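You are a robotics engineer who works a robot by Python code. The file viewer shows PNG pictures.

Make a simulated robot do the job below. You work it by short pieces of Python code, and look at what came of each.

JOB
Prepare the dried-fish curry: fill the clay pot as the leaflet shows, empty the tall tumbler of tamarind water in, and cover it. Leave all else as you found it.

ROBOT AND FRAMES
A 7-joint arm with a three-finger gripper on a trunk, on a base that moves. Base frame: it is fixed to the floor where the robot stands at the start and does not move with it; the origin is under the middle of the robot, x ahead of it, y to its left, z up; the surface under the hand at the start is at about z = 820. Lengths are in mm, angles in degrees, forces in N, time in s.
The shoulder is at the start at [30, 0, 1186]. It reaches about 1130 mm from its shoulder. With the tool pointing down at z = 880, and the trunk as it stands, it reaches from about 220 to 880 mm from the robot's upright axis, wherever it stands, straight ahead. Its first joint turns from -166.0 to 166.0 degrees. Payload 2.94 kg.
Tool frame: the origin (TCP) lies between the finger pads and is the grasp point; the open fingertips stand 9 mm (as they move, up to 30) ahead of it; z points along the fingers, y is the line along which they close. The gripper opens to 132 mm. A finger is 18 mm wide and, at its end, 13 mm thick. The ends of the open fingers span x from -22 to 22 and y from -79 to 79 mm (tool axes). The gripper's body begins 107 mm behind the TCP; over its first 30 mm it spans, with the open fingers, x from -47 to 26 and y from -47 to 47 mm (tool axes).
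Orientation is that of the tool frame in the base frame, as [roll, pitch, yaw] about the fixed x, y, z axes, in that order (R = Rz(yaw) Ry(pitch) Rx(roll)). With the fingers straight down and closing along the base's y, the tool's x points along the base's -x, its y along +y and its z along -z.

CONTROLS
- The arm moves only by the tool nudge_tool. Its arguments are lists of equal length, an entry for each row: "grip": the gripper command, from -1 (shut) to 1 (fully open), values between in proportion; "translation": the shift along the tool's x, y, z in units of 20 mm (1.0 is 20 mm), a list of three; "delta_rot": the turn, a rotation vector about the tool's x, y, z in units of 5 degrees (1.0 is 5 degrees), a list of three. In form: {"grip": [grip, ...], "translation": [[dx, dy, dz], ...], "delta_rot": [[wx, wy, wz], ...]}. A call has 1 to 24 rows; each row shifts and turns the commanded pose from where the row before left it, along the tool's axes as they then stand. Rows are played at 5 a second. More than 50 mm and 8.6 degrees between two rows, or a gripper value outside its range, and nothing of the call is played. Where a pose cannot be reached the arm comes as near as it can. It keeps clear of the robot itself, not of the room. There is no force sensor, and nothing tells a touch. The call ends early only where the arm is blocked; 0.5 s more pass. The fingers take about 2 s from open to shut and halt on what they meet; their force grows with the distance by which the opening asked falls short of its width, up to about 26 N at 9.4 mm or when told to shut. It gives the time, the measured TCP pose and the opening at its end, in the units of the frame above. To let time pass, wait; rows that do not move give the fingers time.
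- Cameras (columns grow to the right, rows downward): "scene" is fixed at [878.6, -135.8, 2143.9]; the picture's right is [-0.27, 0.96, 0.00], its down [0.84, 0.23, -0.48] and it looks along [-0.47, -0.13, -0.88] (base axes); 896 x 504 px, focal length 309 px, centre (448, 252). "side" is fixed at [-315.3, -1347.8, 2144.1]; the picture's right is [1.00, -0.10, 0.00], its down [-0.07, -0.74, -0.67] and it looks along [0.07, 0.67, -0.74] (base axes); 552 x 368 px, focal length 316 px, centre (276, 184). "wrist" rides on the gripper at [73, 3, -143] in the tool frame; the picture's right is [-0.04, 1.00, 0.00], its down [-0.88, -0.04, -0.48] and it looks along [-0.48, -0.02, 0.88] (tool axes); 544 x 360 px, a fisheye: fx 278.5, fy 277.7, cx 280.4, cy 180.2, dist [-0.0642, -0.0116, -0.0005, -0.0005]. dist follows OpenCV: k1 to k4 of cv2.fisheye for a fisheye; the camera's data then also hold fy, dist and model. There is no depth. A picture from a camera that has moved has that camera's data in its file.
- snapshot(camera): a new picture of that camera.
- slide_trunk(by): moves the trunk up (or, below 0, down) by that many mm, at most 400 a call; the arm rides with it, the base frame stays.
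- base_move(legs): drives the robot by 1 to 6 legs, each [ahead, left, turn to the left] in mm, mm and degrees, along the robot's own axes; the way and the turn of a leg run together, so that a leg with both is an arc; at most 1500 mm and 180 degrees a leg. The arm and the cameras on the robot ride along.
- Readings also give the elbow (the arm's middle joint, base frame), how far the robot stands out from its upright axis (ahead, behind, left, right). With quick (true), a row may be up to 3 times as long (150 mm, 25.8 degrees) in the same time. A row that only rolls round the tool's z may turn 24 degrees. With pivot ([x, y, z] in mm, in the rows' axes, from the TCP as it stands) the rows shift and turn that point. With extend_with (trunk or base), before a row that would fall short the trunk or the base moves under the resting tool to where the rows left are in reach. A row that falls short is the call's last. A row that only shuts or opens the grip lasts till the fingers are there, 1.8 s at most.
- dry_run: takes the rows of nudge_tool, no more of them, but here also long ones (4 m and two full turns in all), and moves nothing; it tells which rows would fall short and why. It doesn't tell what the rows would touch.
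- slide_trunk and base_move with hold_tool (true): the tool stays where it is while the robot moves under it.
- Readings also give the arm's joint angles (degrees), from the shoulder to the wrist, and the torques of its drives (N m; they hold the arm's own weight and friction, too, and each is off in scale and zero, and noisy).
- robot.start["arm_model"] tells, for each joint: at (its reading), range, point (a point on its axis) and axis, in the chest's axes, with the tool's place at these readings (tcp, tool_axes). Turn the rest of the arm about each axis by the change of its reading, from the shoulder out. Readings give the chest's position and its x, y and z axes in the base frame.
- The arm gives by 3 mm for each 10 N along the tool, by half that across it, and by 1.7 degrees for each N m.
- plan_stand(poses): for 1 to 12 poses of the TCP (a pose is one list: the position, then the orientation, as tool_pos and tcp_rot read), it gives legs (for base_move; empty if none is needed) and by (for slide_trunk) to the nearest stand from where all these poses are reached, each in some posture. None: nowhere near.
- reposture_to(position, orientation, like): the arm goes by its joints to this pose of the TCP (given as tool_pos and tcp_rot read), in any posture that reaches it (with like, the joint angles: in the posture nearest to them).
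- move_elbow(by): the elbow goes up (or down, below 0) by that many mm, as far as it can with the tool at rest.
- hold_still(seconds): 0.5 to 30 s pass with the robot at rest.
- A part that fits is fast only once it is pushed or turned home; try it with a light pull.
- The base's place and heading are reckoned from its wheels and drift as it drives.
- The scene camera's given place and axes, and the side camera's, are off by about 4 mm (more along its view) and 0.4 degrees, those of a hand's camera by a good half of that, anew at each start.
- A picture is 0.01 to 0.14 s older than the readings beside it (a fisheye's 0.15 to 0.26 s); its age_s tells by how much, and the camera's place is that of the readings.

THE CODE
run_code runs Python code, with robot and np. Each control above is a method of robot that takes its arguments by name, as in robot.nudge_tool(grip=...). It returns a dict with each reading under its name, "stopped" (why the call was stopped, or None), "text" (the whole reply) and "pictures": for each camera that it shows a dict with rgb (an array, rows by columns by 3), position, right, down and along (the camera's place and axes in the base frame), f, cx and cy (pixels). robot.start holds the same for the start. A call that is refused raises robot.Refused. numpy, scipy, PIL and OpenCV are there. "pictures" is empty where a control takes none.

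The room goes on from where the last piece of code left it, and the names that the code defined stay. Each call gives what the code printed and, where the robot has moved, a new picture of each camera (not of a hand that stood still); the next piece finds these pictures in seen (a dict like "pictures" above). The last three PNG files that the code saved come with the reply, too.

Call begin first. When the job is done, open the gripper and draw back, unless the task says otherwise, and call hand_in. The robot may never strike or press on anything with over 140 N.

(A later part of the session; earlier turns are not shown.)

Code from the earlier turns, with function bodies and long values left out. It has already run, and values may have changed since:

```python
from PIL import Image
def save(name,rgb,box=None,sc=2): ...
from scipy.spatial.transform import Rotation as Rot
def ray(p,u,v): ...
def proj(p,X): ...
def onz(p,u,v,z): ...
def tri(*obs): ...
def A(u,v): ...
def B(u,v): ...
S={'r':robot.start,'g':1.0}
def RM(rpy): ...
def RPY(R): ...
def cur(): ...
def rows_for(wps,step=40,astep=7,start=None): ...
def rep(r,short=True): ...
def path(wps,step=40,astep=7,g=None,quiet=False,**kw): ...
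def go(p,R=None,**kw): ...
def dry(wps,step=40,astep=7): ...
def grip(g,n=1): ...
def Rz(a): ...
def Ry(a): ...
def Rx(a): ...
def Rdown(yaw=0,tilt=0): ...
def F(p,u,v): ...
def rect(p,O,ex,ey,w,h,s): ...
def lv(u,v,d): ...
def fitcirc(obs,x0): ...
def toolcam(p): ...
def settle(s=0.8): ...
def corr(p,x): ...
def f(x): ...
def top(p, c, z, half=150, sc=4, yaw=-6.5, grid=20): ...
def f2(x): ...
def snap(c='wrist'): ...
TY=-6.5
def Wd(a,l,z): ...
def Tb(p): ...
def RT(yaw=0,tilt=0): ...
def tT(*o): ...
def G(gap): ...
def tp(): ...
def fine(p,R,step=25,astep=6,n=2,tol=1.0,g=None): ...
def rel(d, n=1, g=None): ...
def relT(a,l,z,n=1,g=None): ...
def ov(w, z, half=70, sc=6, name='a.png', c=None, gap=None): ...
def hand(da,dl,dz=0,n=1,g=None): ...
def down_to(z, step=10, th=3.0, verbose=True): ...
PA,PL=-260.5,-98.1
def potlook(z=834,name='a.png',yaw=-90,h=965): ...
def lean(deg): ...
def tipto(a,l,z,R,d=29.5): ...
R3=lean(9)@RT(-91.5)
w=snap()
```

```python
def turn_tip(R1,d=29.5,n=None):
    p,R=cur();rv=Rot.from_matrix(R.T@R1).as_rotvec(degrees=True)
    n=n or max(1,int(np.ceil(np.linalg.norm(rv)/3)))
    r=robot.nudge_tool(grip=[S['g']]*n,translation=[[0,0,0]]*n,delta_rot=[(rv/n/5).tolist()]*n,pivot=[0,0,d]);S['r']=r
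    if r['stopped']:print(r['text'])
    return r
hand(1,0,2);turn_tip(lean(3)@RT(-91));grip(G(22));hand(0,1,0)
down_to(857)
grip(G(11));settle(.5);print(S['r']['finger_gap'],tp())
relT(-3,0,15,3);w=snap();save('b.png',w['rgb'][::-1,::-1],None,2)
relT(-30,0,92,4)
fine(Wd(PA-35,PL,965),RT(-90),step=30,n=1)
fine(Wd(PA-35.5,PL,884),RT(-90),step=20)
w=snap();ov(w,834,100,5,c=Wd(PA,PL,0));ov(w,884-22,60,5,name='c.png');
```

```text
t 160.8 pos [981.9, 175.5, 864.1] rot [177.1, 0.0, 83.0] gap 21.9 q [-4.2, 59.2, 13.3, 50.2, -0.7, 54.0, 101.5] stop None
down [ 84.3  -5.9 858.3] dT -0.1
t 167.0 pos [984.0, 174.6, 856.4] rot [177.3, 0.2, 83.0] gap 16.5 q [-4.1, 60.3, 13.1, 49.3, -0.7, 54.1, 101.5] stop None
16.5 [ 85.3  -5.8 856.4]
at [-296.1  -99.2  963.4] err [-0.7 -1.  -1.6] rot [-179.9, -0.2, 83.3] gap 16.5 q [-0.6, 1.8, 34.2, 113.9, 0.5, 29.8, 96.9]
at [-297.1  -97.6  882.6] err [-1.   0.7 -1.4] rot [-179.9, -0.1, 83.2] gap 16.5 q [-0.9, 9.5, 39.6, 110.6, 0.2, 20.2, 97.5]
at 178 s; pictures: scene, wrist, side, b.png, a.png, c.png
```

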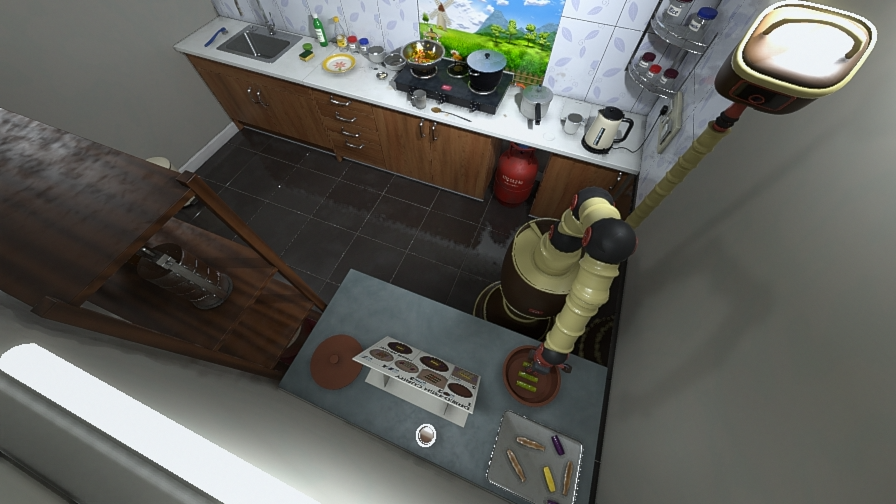

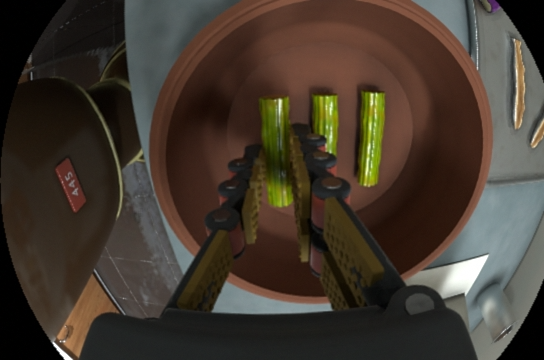

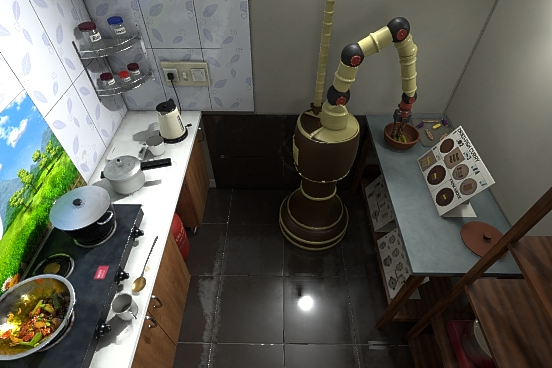

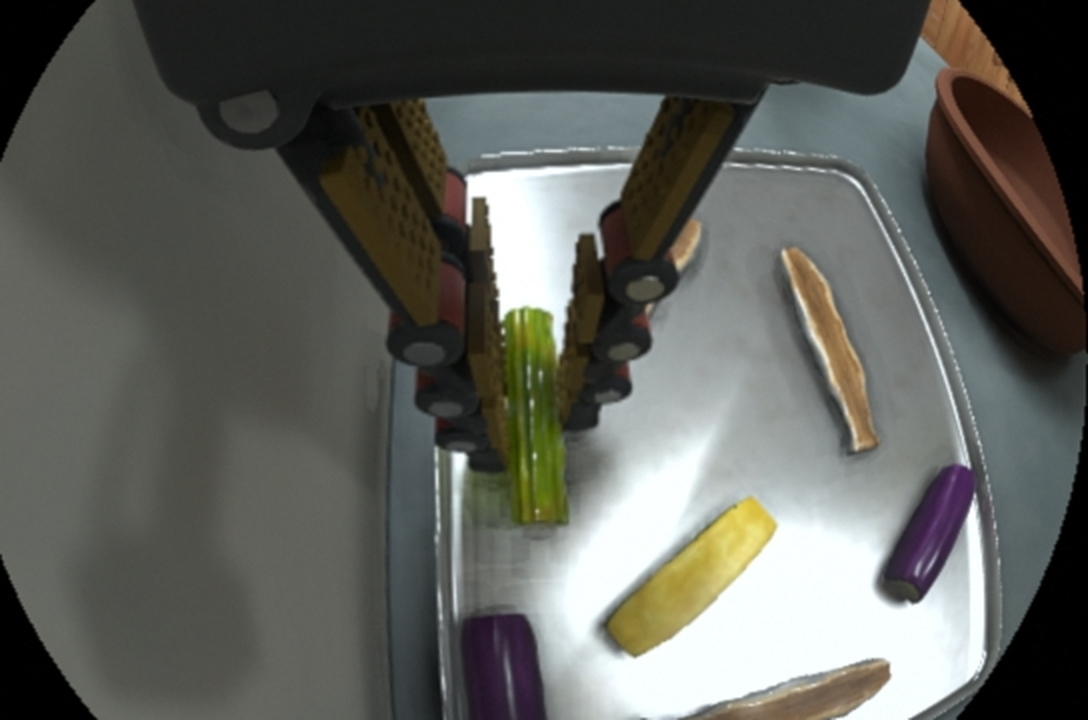

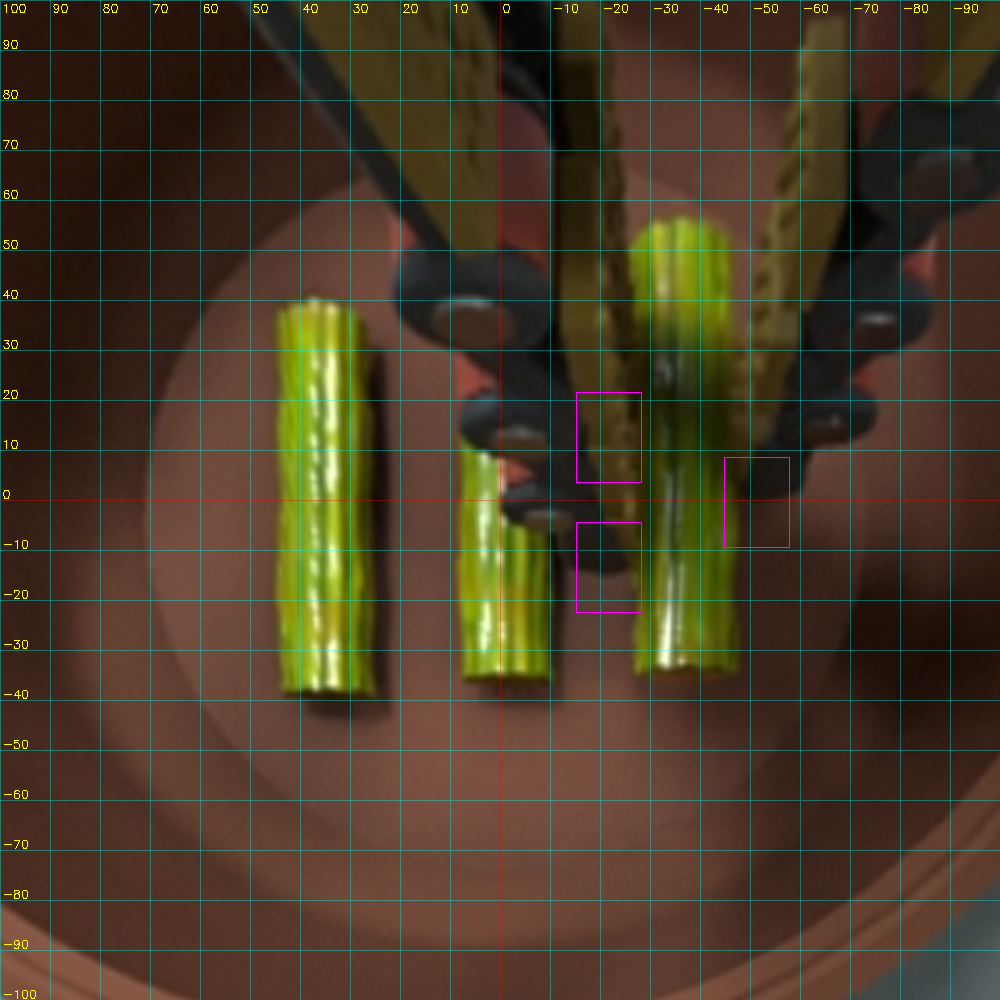

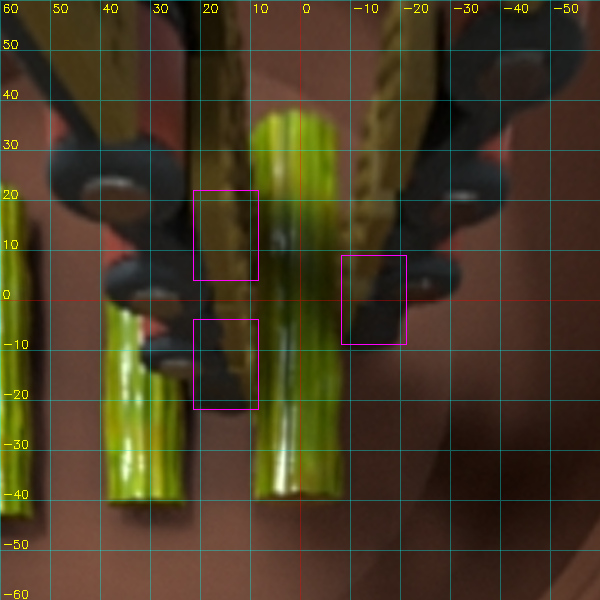

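```python
hand(0.5,0,0)
down_to(857.5,th=1.5)
grip(G(21));settle(.5)
rel([0,0,24],4);rel([0,0,84],3)
potlook()
# brinjal 1: ends at about (-98,43) and (-54,78)
by=np.degrees(np.arctan2(78-43,-54+98));print(by)
path([(Wd(-120,20,965),RT(by))],g=G(60),quiet=True)
fine(Wd(-78-0.78*25,60-0.62*25,880),RT(by,15),n=1)
w=snap();B1=w;save('b.png',w['rgb'][::-1,::-1],(170,100,370,300),5)
```

```text
touch [-297.2  -98.5  859.3] cmd 857.5 2.400000000000002
t 184.9 pos [593.5, 126.0, 858.0] rot [-179.8, -0.2, 83.3] gap 20.5 q [-0.8, 12.1, 41.2, 109.3, 0.7, 17.3, 96.7] stop None
at [-261.   -98.4  963.7] err [-0.6 -0.2 -1.3] rot [179.7, -0.3, 83.8] gap 100.4 q [-0.2, 5.3, 33.4, 109.1, 0.5, 31.7, 95.9]
38.50065372034543
at [-97.7  44.1 880.2] err [-0.3 -0.4  0.2] rot [179.9, 15.0, -148.1] gap 60.4 q [-8.9, 26.0, 34.6, 86.1, 17.5, 20.0, -38.9]
at 198 s; pictures: scene, wrist, side, a.png, b.png
```

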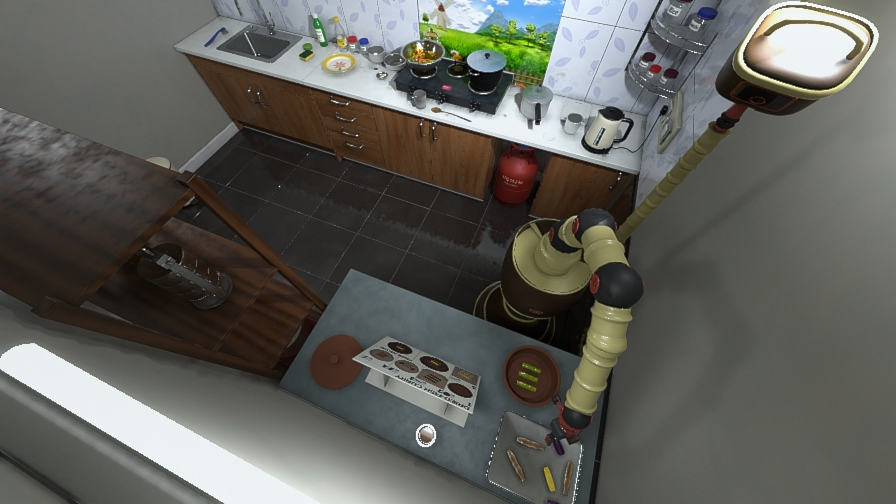

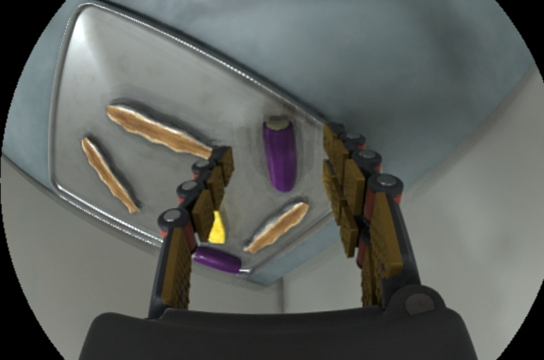

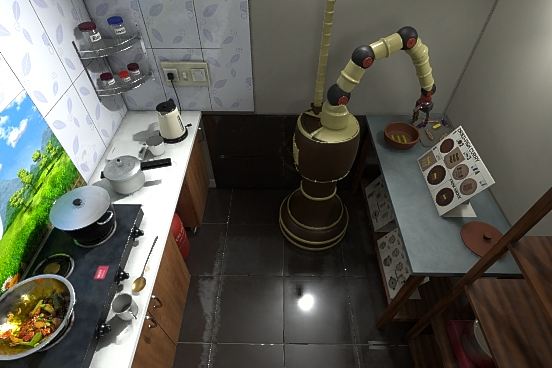

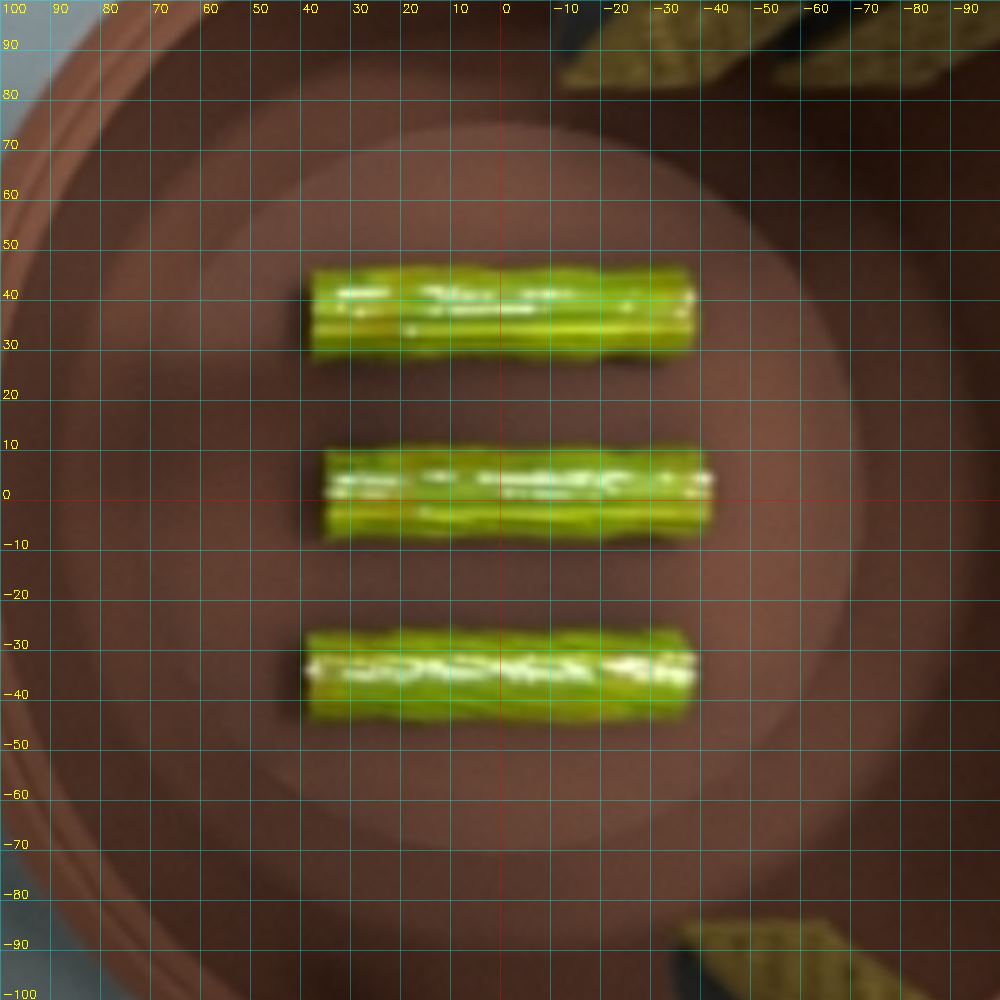

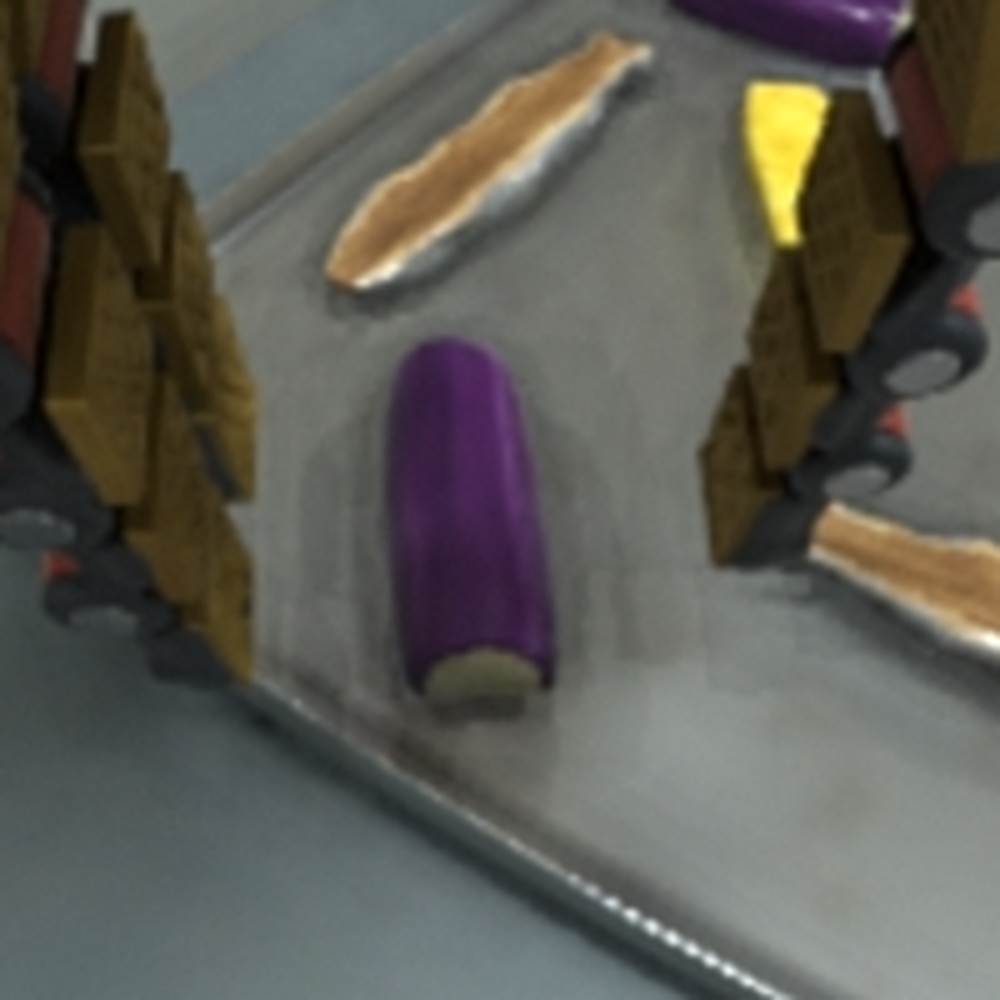

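```python
go(Wd(-85,52,895),RT(by,0),quiet=True,g=G(40))
fine(Wd(-76.5,60.5,890),RT(by))
w=snap();ov(w,833);
```

```text
at [-74.6  59.9 890.7] err [ 1.9 -0.8  0.7] rot [-179.9, -0.2, -148.4] gap 40.2 q [-12.0, 37.3, 24.7, 74.7, -0.2, 43.0, -19.5]
at 203 s; pictures: scene, wrist, side, a.png
```

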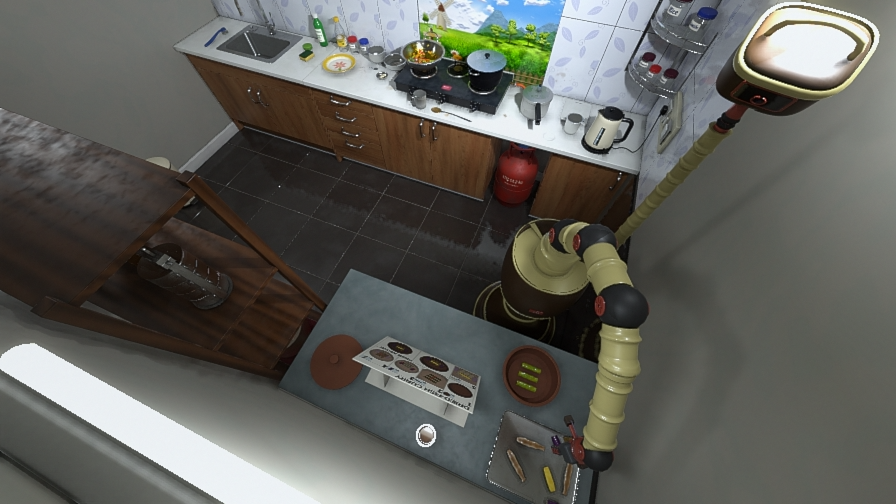

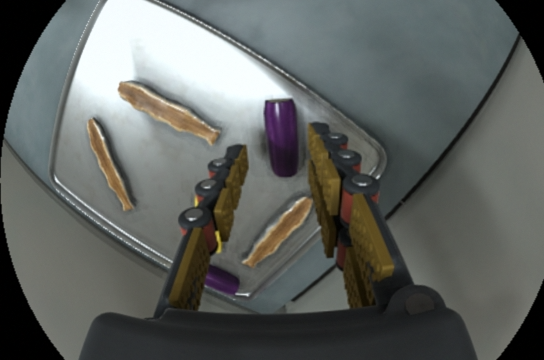

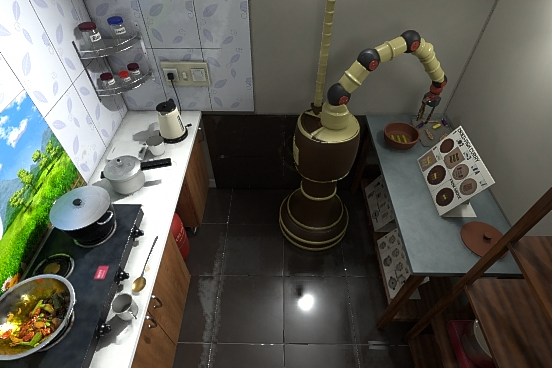

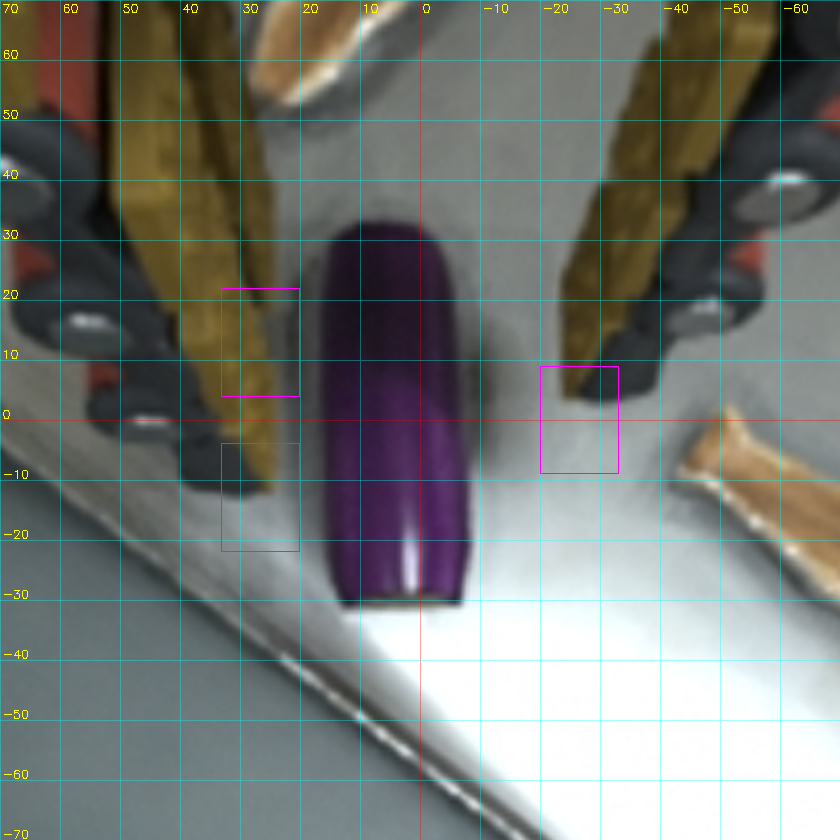

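```python
turn_tip(RT(by+2.3));hand(0,4,0,g=G(33));grip(G(33))
down_to(860)
grip(G(18));settle(.5);print(S['r']['finger_gap'],tp());zb=tp()[2]
rel([0,0,30],3);settle(.5);print(S['r']['finger_gap'])
w=snap();save('b.png',w['rgb'][::-1,::-1],(170,100,370,300),4);ov(w,tp()[2]-27,60,5,name='c.png');
```

```text
t 204.5 pos [830.3, 261.3, 892.0] rot [179.8, 0.0, -145.3] gap 33.4 q [-12.1, 36.9, 25.0, 75.2, 0.5, 42.6, -22.9] stop None
down [-77.8  62.4 858.3] dT 0.9
t 210.7 pos [830.6, 260.9, 858.2] rot [179.7, -0.1, -145.4] gap 24.1 q [-12.2, 39.7, 25.8, 73.9, 0.4, 40.4, -22.8] stop None
24.1 [-76.6  62.3 858.2]
24.1
at 213 s; pictures: scene, wrist, side, b.png, c.png
```

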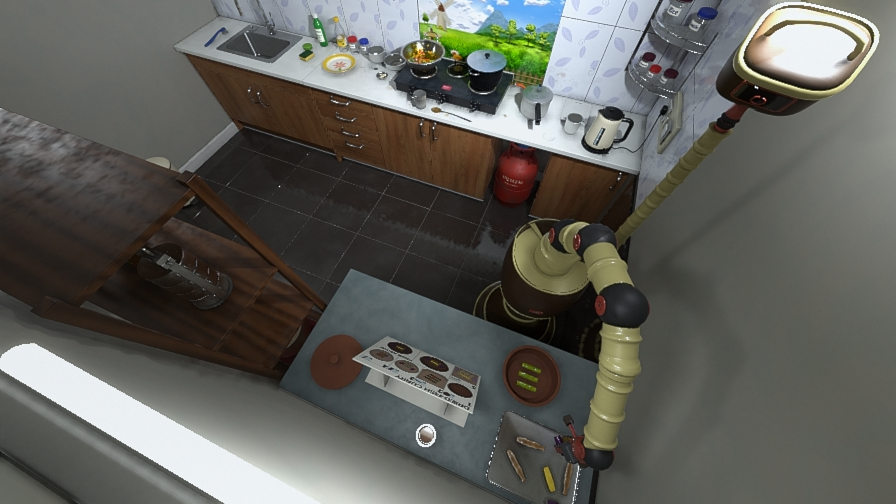

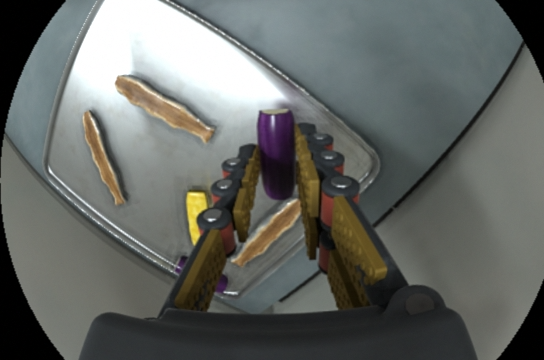

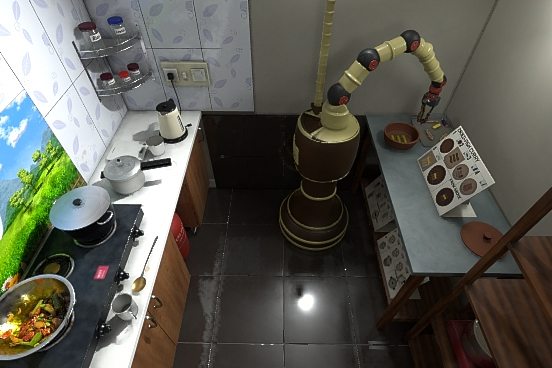

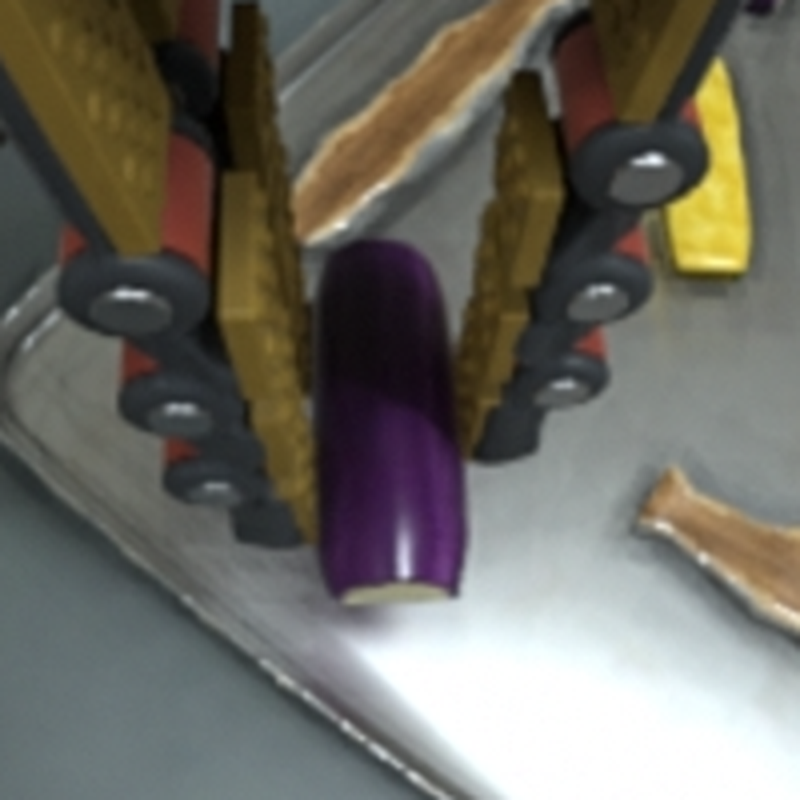

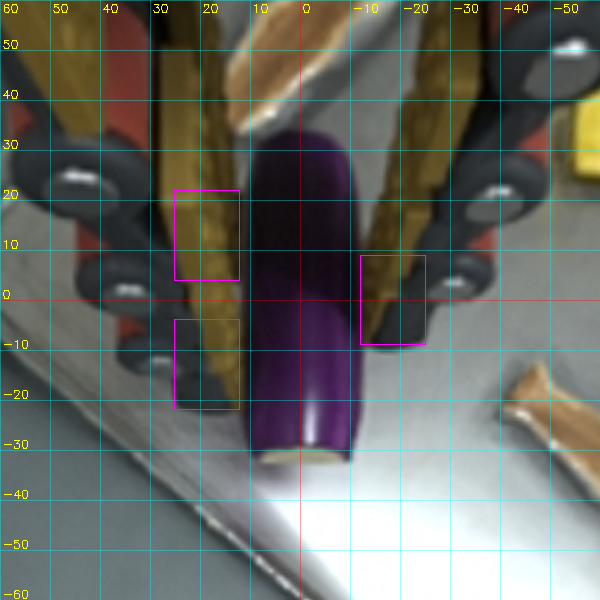

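```python
rel([0,0,-26],3);rel([0,0,-4],2);settle(.5);print(tp())
grip(G(30));rel([0,0,6],2);settle(.5)
grip(G(18));settle(.5);print(S['r']['finger_gap'],tp());zb=tp()[2]
rel([0,0,10],3);settle(1);print(S['r']['finger_gap'])
w=snap();save('b.png',w['rgb'][::-1,::-1],(170,100,370,300),4)
```

```text
[-78.6  64.5 859.2]
t 216.1 pos [829.6, 262.6, 859.3] rot [179.9, 0.0, -145.4] gap 30.5 q [-12.3, 39.5, 26.0, 73.9, 0.3, 40.2, -22.5] stop None
t 218.5 pos [829.8, 263.3, 865.5] rot [179.9, 0.0, -145.4] gap 18.5 q [-12.4, 39.0, 25.8, 74.1, 0.2, 40.7, -22.4] stop None
18.5 [-78.   64.9 865.5]
18.5
at 221 s; pictures: scene, wrist, side, b.png
```

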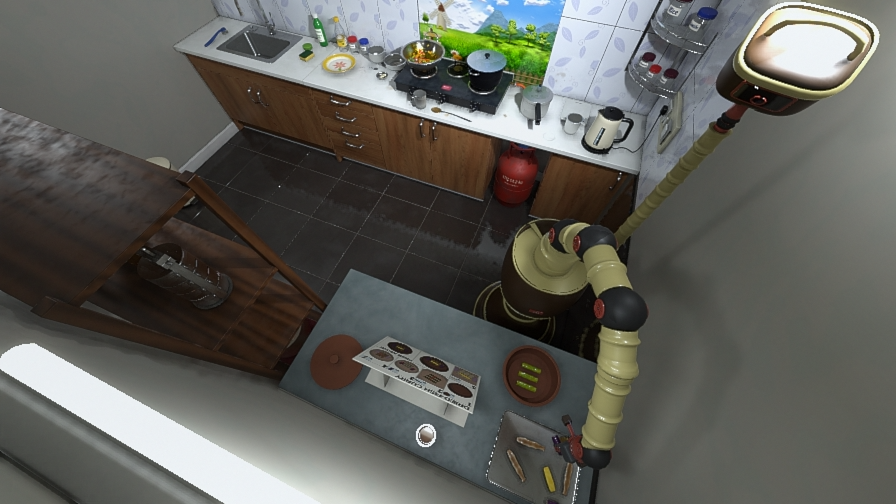

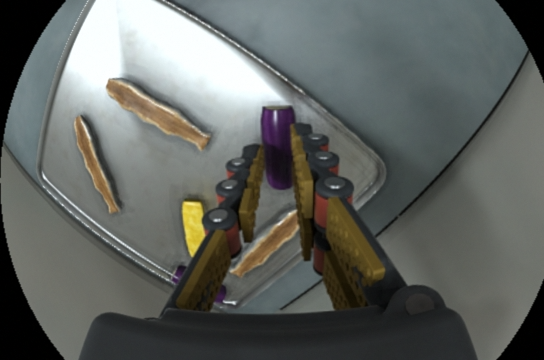

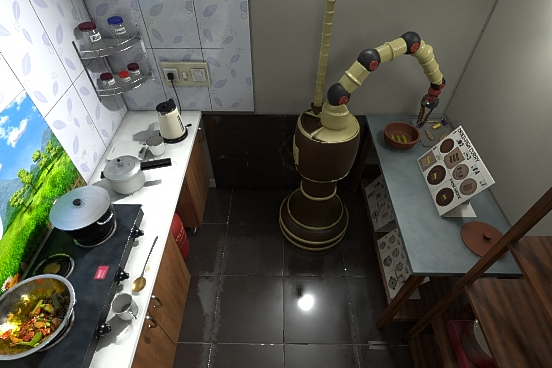

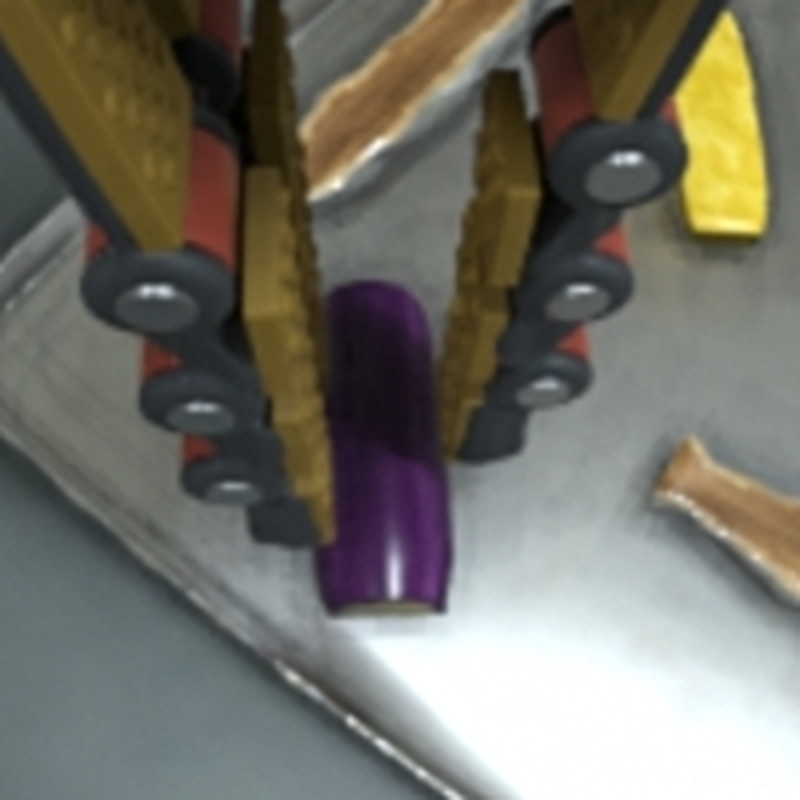

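```python
grip(G(33));down_to(859.5)
grip(G(18));settle(.5);print(S['r']['finger_gap'],tp());zb=tp()[2]
rel([0,0,30],3);print(S['r']['finger_gap']);rel([0,0,76],3)
fine(Wd(PA,PL+56,965),RT(0),step=30,n=1)
w=snap();Image.fromarray(top(w,Wd(PA,PL,0),899,130,4,grid=10)).save('c.png')
fine(Wd(PA,PL+55,892),RT(0),step=15)
w=snap();ov(w,834,100,5,c=Wd(PA,PL,0));print(S['r']['finger_gap'])
```

```text
t 221.9 pos [829.4, 262.8, 874.2] rot [179.9, 0.0, -145.4] gap 33.4 q [-12.3, 38.2, 25.6, 74.5, 0.1, 41.5, -22.4] stop None
down [-78.   62.4 859.7] dT 0.2
t 228.1 pos [829.7, 261.3, 859.9] rot [179.9, 0.2, -145.5] gap 23.5 q [-12.3, 39.3, 26.0, 74.0, 0.1, 40.2, -22.4] stop None
23.5 [-77.7  62.8 859.9]
23.5
at [-259.   -41.9  964.9] err [ 1.5  0.  -0.1] rot [179.9, 0.1, 173.3] gap 23.5 q [-7.1, 6.3, 33.5, 107.0, 0.2, 33.0, 13.6]
at [-260.9  -43.8  891.5] err [-0.5 -0.7 -0.5] rot [-180.0, 0.2, 173.8] gap 23.5 q [-7.0, 12.5, 37.8, 104.7, 0.2, 24.6, 13.0]
23.5
at 237 s; pictures: scene, wrist, side, c.png, a.png
```

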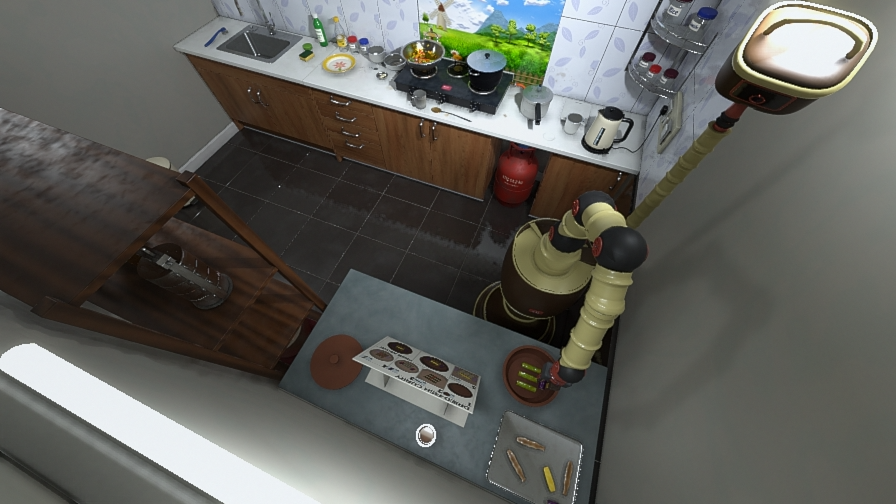

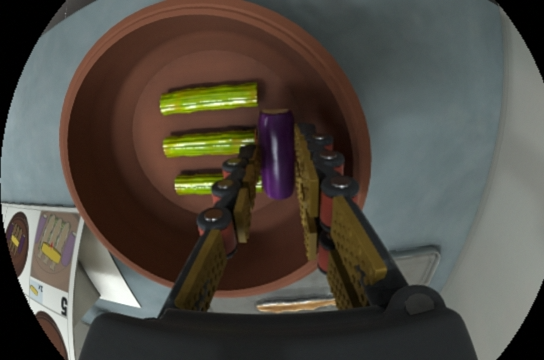

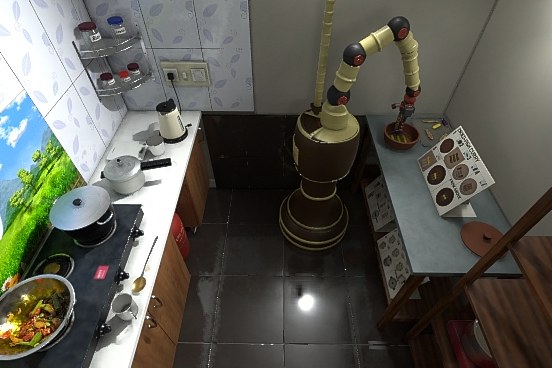

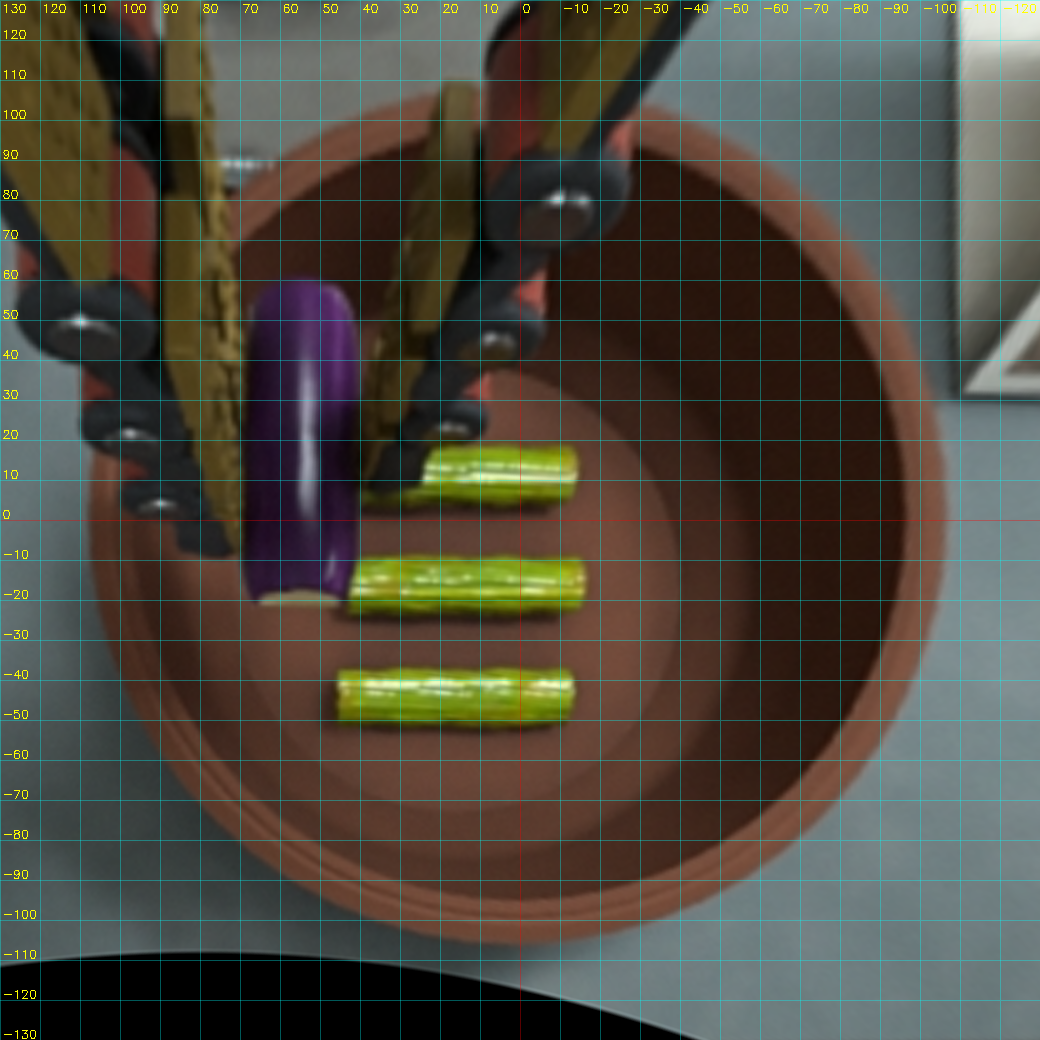

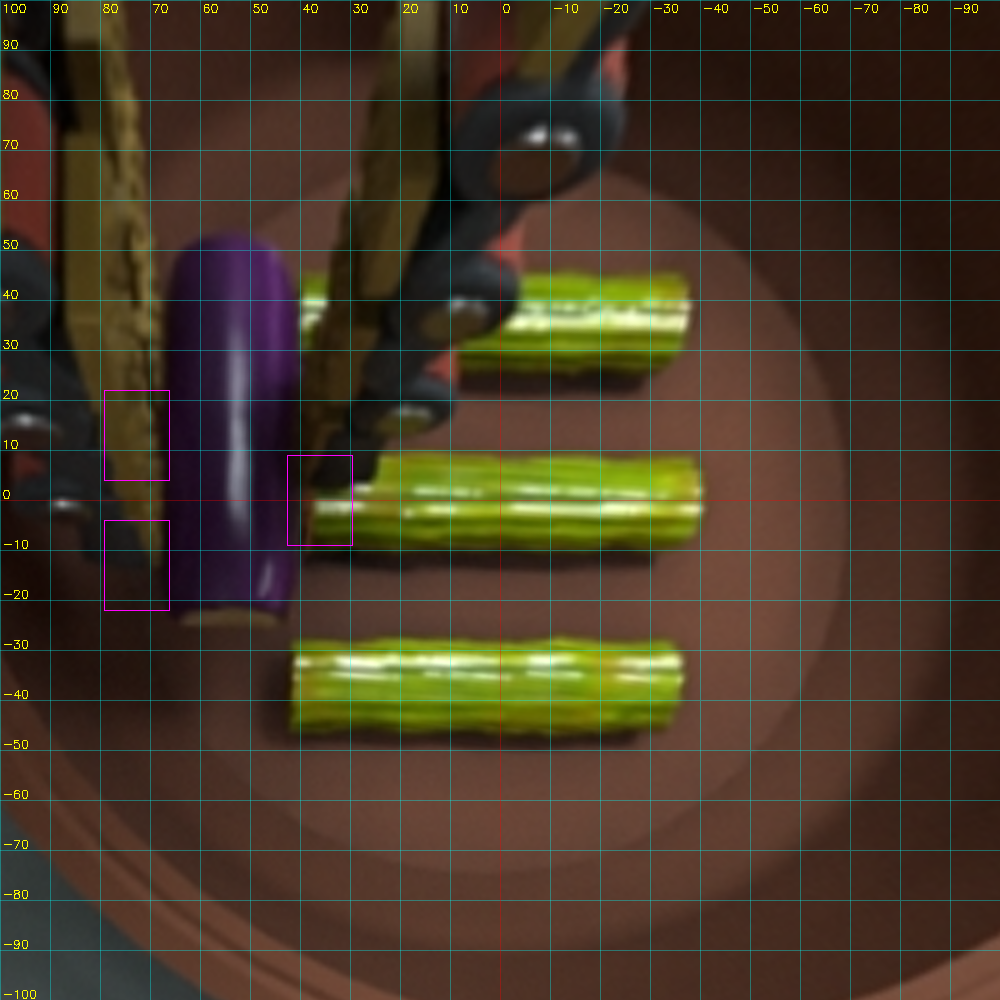

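```python
hand(-0.5,2.3,0)
down_to(872,th=1.2)
grip(G(27.5));settle(.6)
w=snap();ov(w,834,100,5,c=Wd(PA,PL,0),name='b.png')
hand(0,-1,20,3);rel([0,0,75],3)
potlook(yaw=0);
```

```text
down [-261.1  -43.5  873.5] dT 0.1
t 243.1 pos [634.7, 178.2, 872.9] rot [-180.0, 0.1, 173.8] gap 28.1 q [-7.2, 14.4, 38.8, 103.8, 0.0, 22.7, 13.3] stop None
at [-260.8  -96.9  964.9] err [-0.2  1.2 -0.1] rot [-179.8, 0.0, 173.4] gap 99.9 q [-0.6, 4.9, 34.1, 108.3, -0.3, 32.5, 7.5]
at 250 s; pictures: scene, wrist, side, b.png, a.png
```

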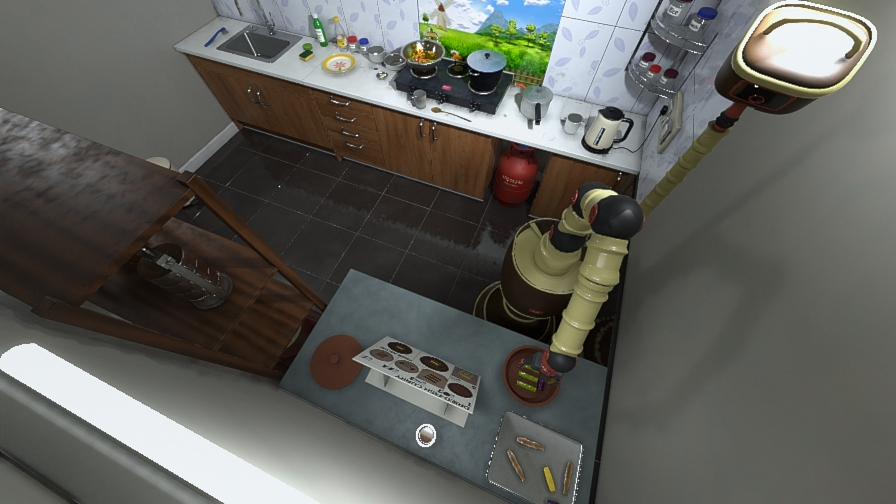

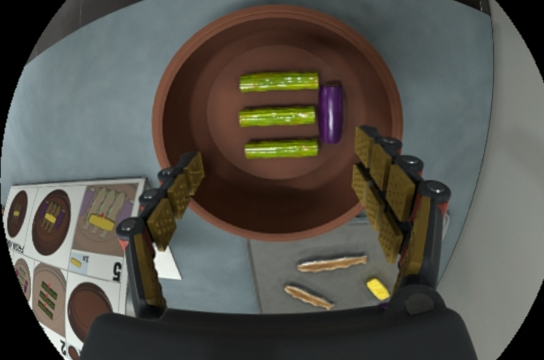

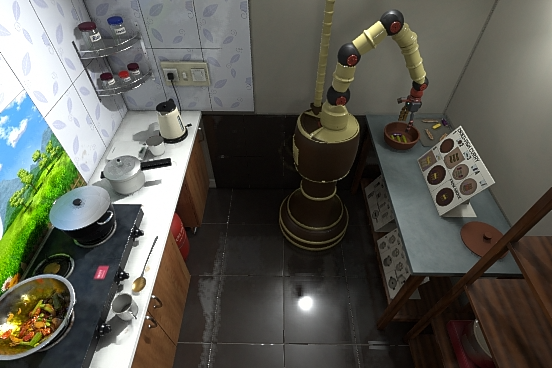

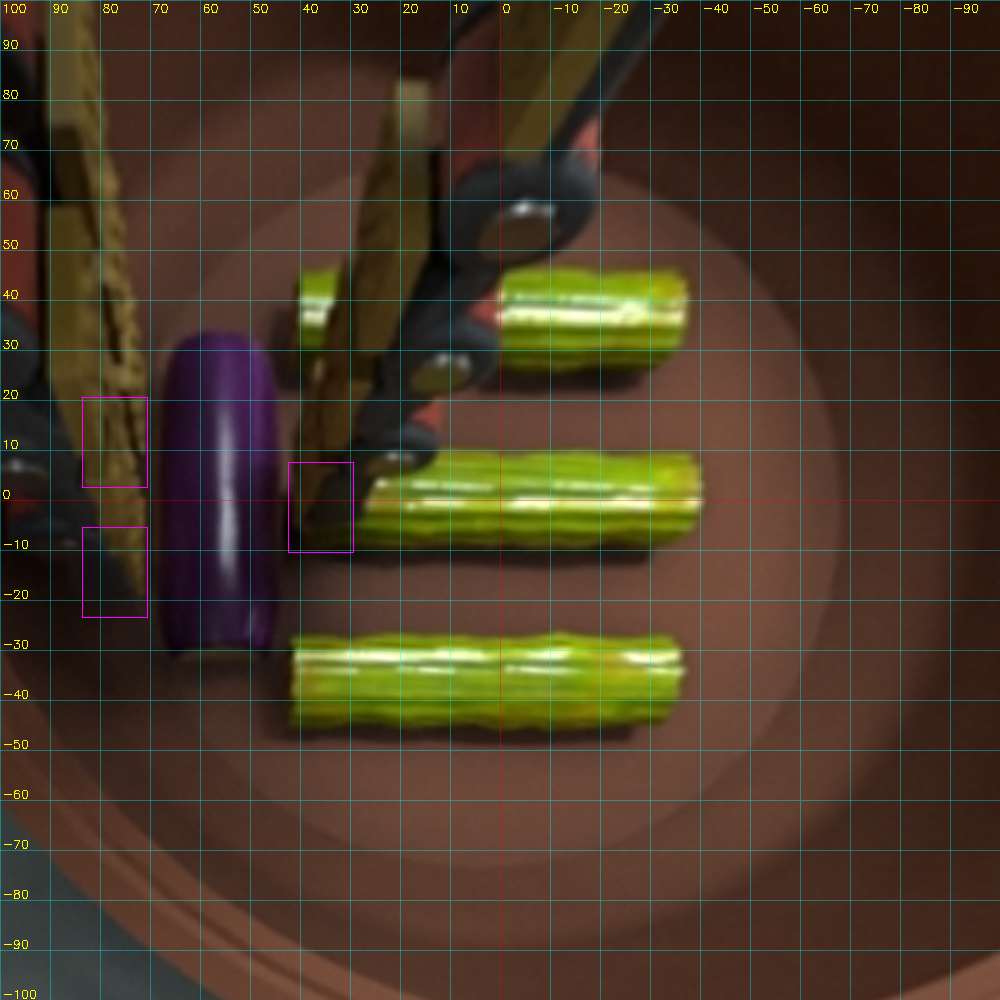

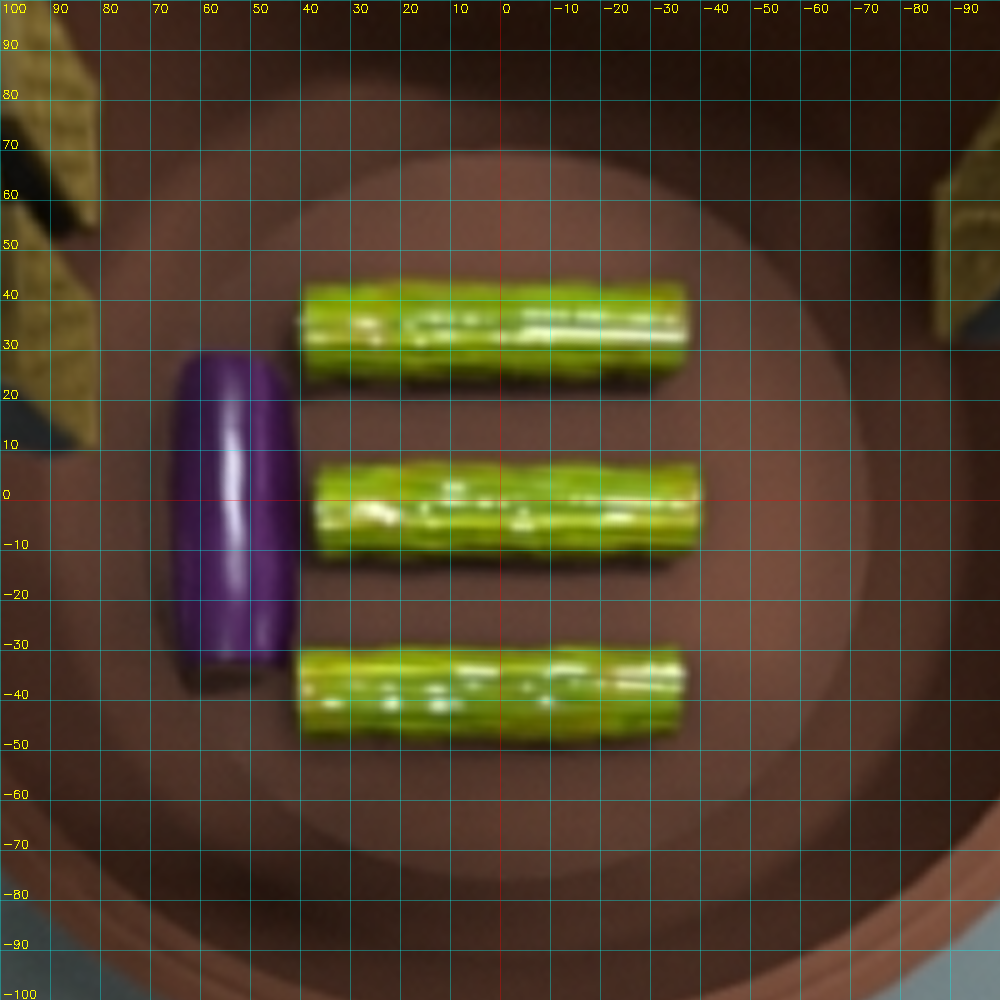

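```python
R4=lean(9)@RT(90)
path([(Wd(-80,20,965),RT(60)),(tipto(70,93,900,R4),R4)],g=G(32),quiet=True,step=30)
fine(tipto(99,94,862,R4),R4,step=12)
w=snap();ov(w,830);print(S['r']['joint torques'])
```

```text
at [ 96.3  92.7 891. ] err [ 1.8 -1.5 -0.1] rot [-170.6, 0.2, -96.4] gap 31.6 q [-11.2, 58.4, 14.4, 47.4, -3.2, 50.3, -70.8]
[-0.11, -41.38, -24.9, -12.95, 0.0, -0.57, 0.36]
at 257 s; pictures: scene, wrist, side, a.png
```

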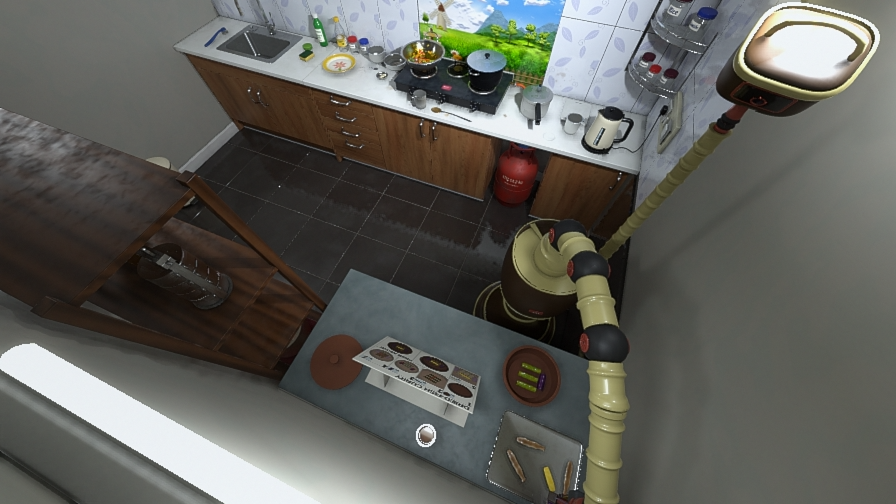

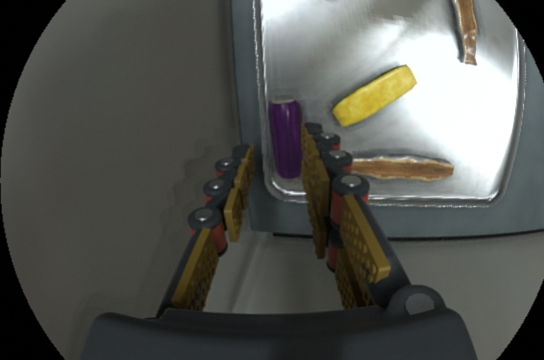

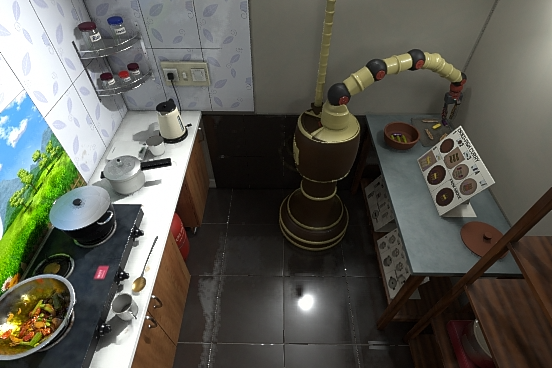

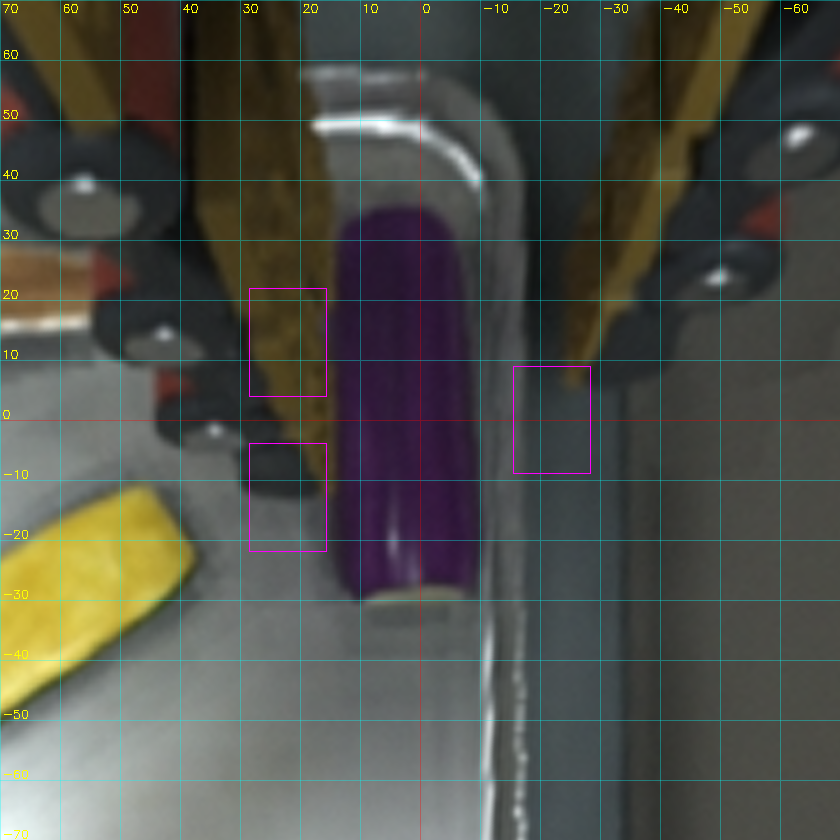

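```python
hand(6,2.3,0)
down_to(861.5)
grip(G(27))
hand(0,18,0,8);settle(.5);hand(0,-4,0);settle(.5)
w=snap();ov(w,830);print(tp())
```

```text
down [ 93.1  99.3 860.4] dT 1.0
t 264.6 pos [1003.6, 277.8, 860.5] rot [-170.7, 0.3, -96.3] gap 26.5 q [-11.7, 60.9, 14.7, 46.2, -3.5, 48.9, -70.0] stop None
[ 78.4  99.2 861.3]
at 268 s; pictures: scene, wrist, side, a.png
```

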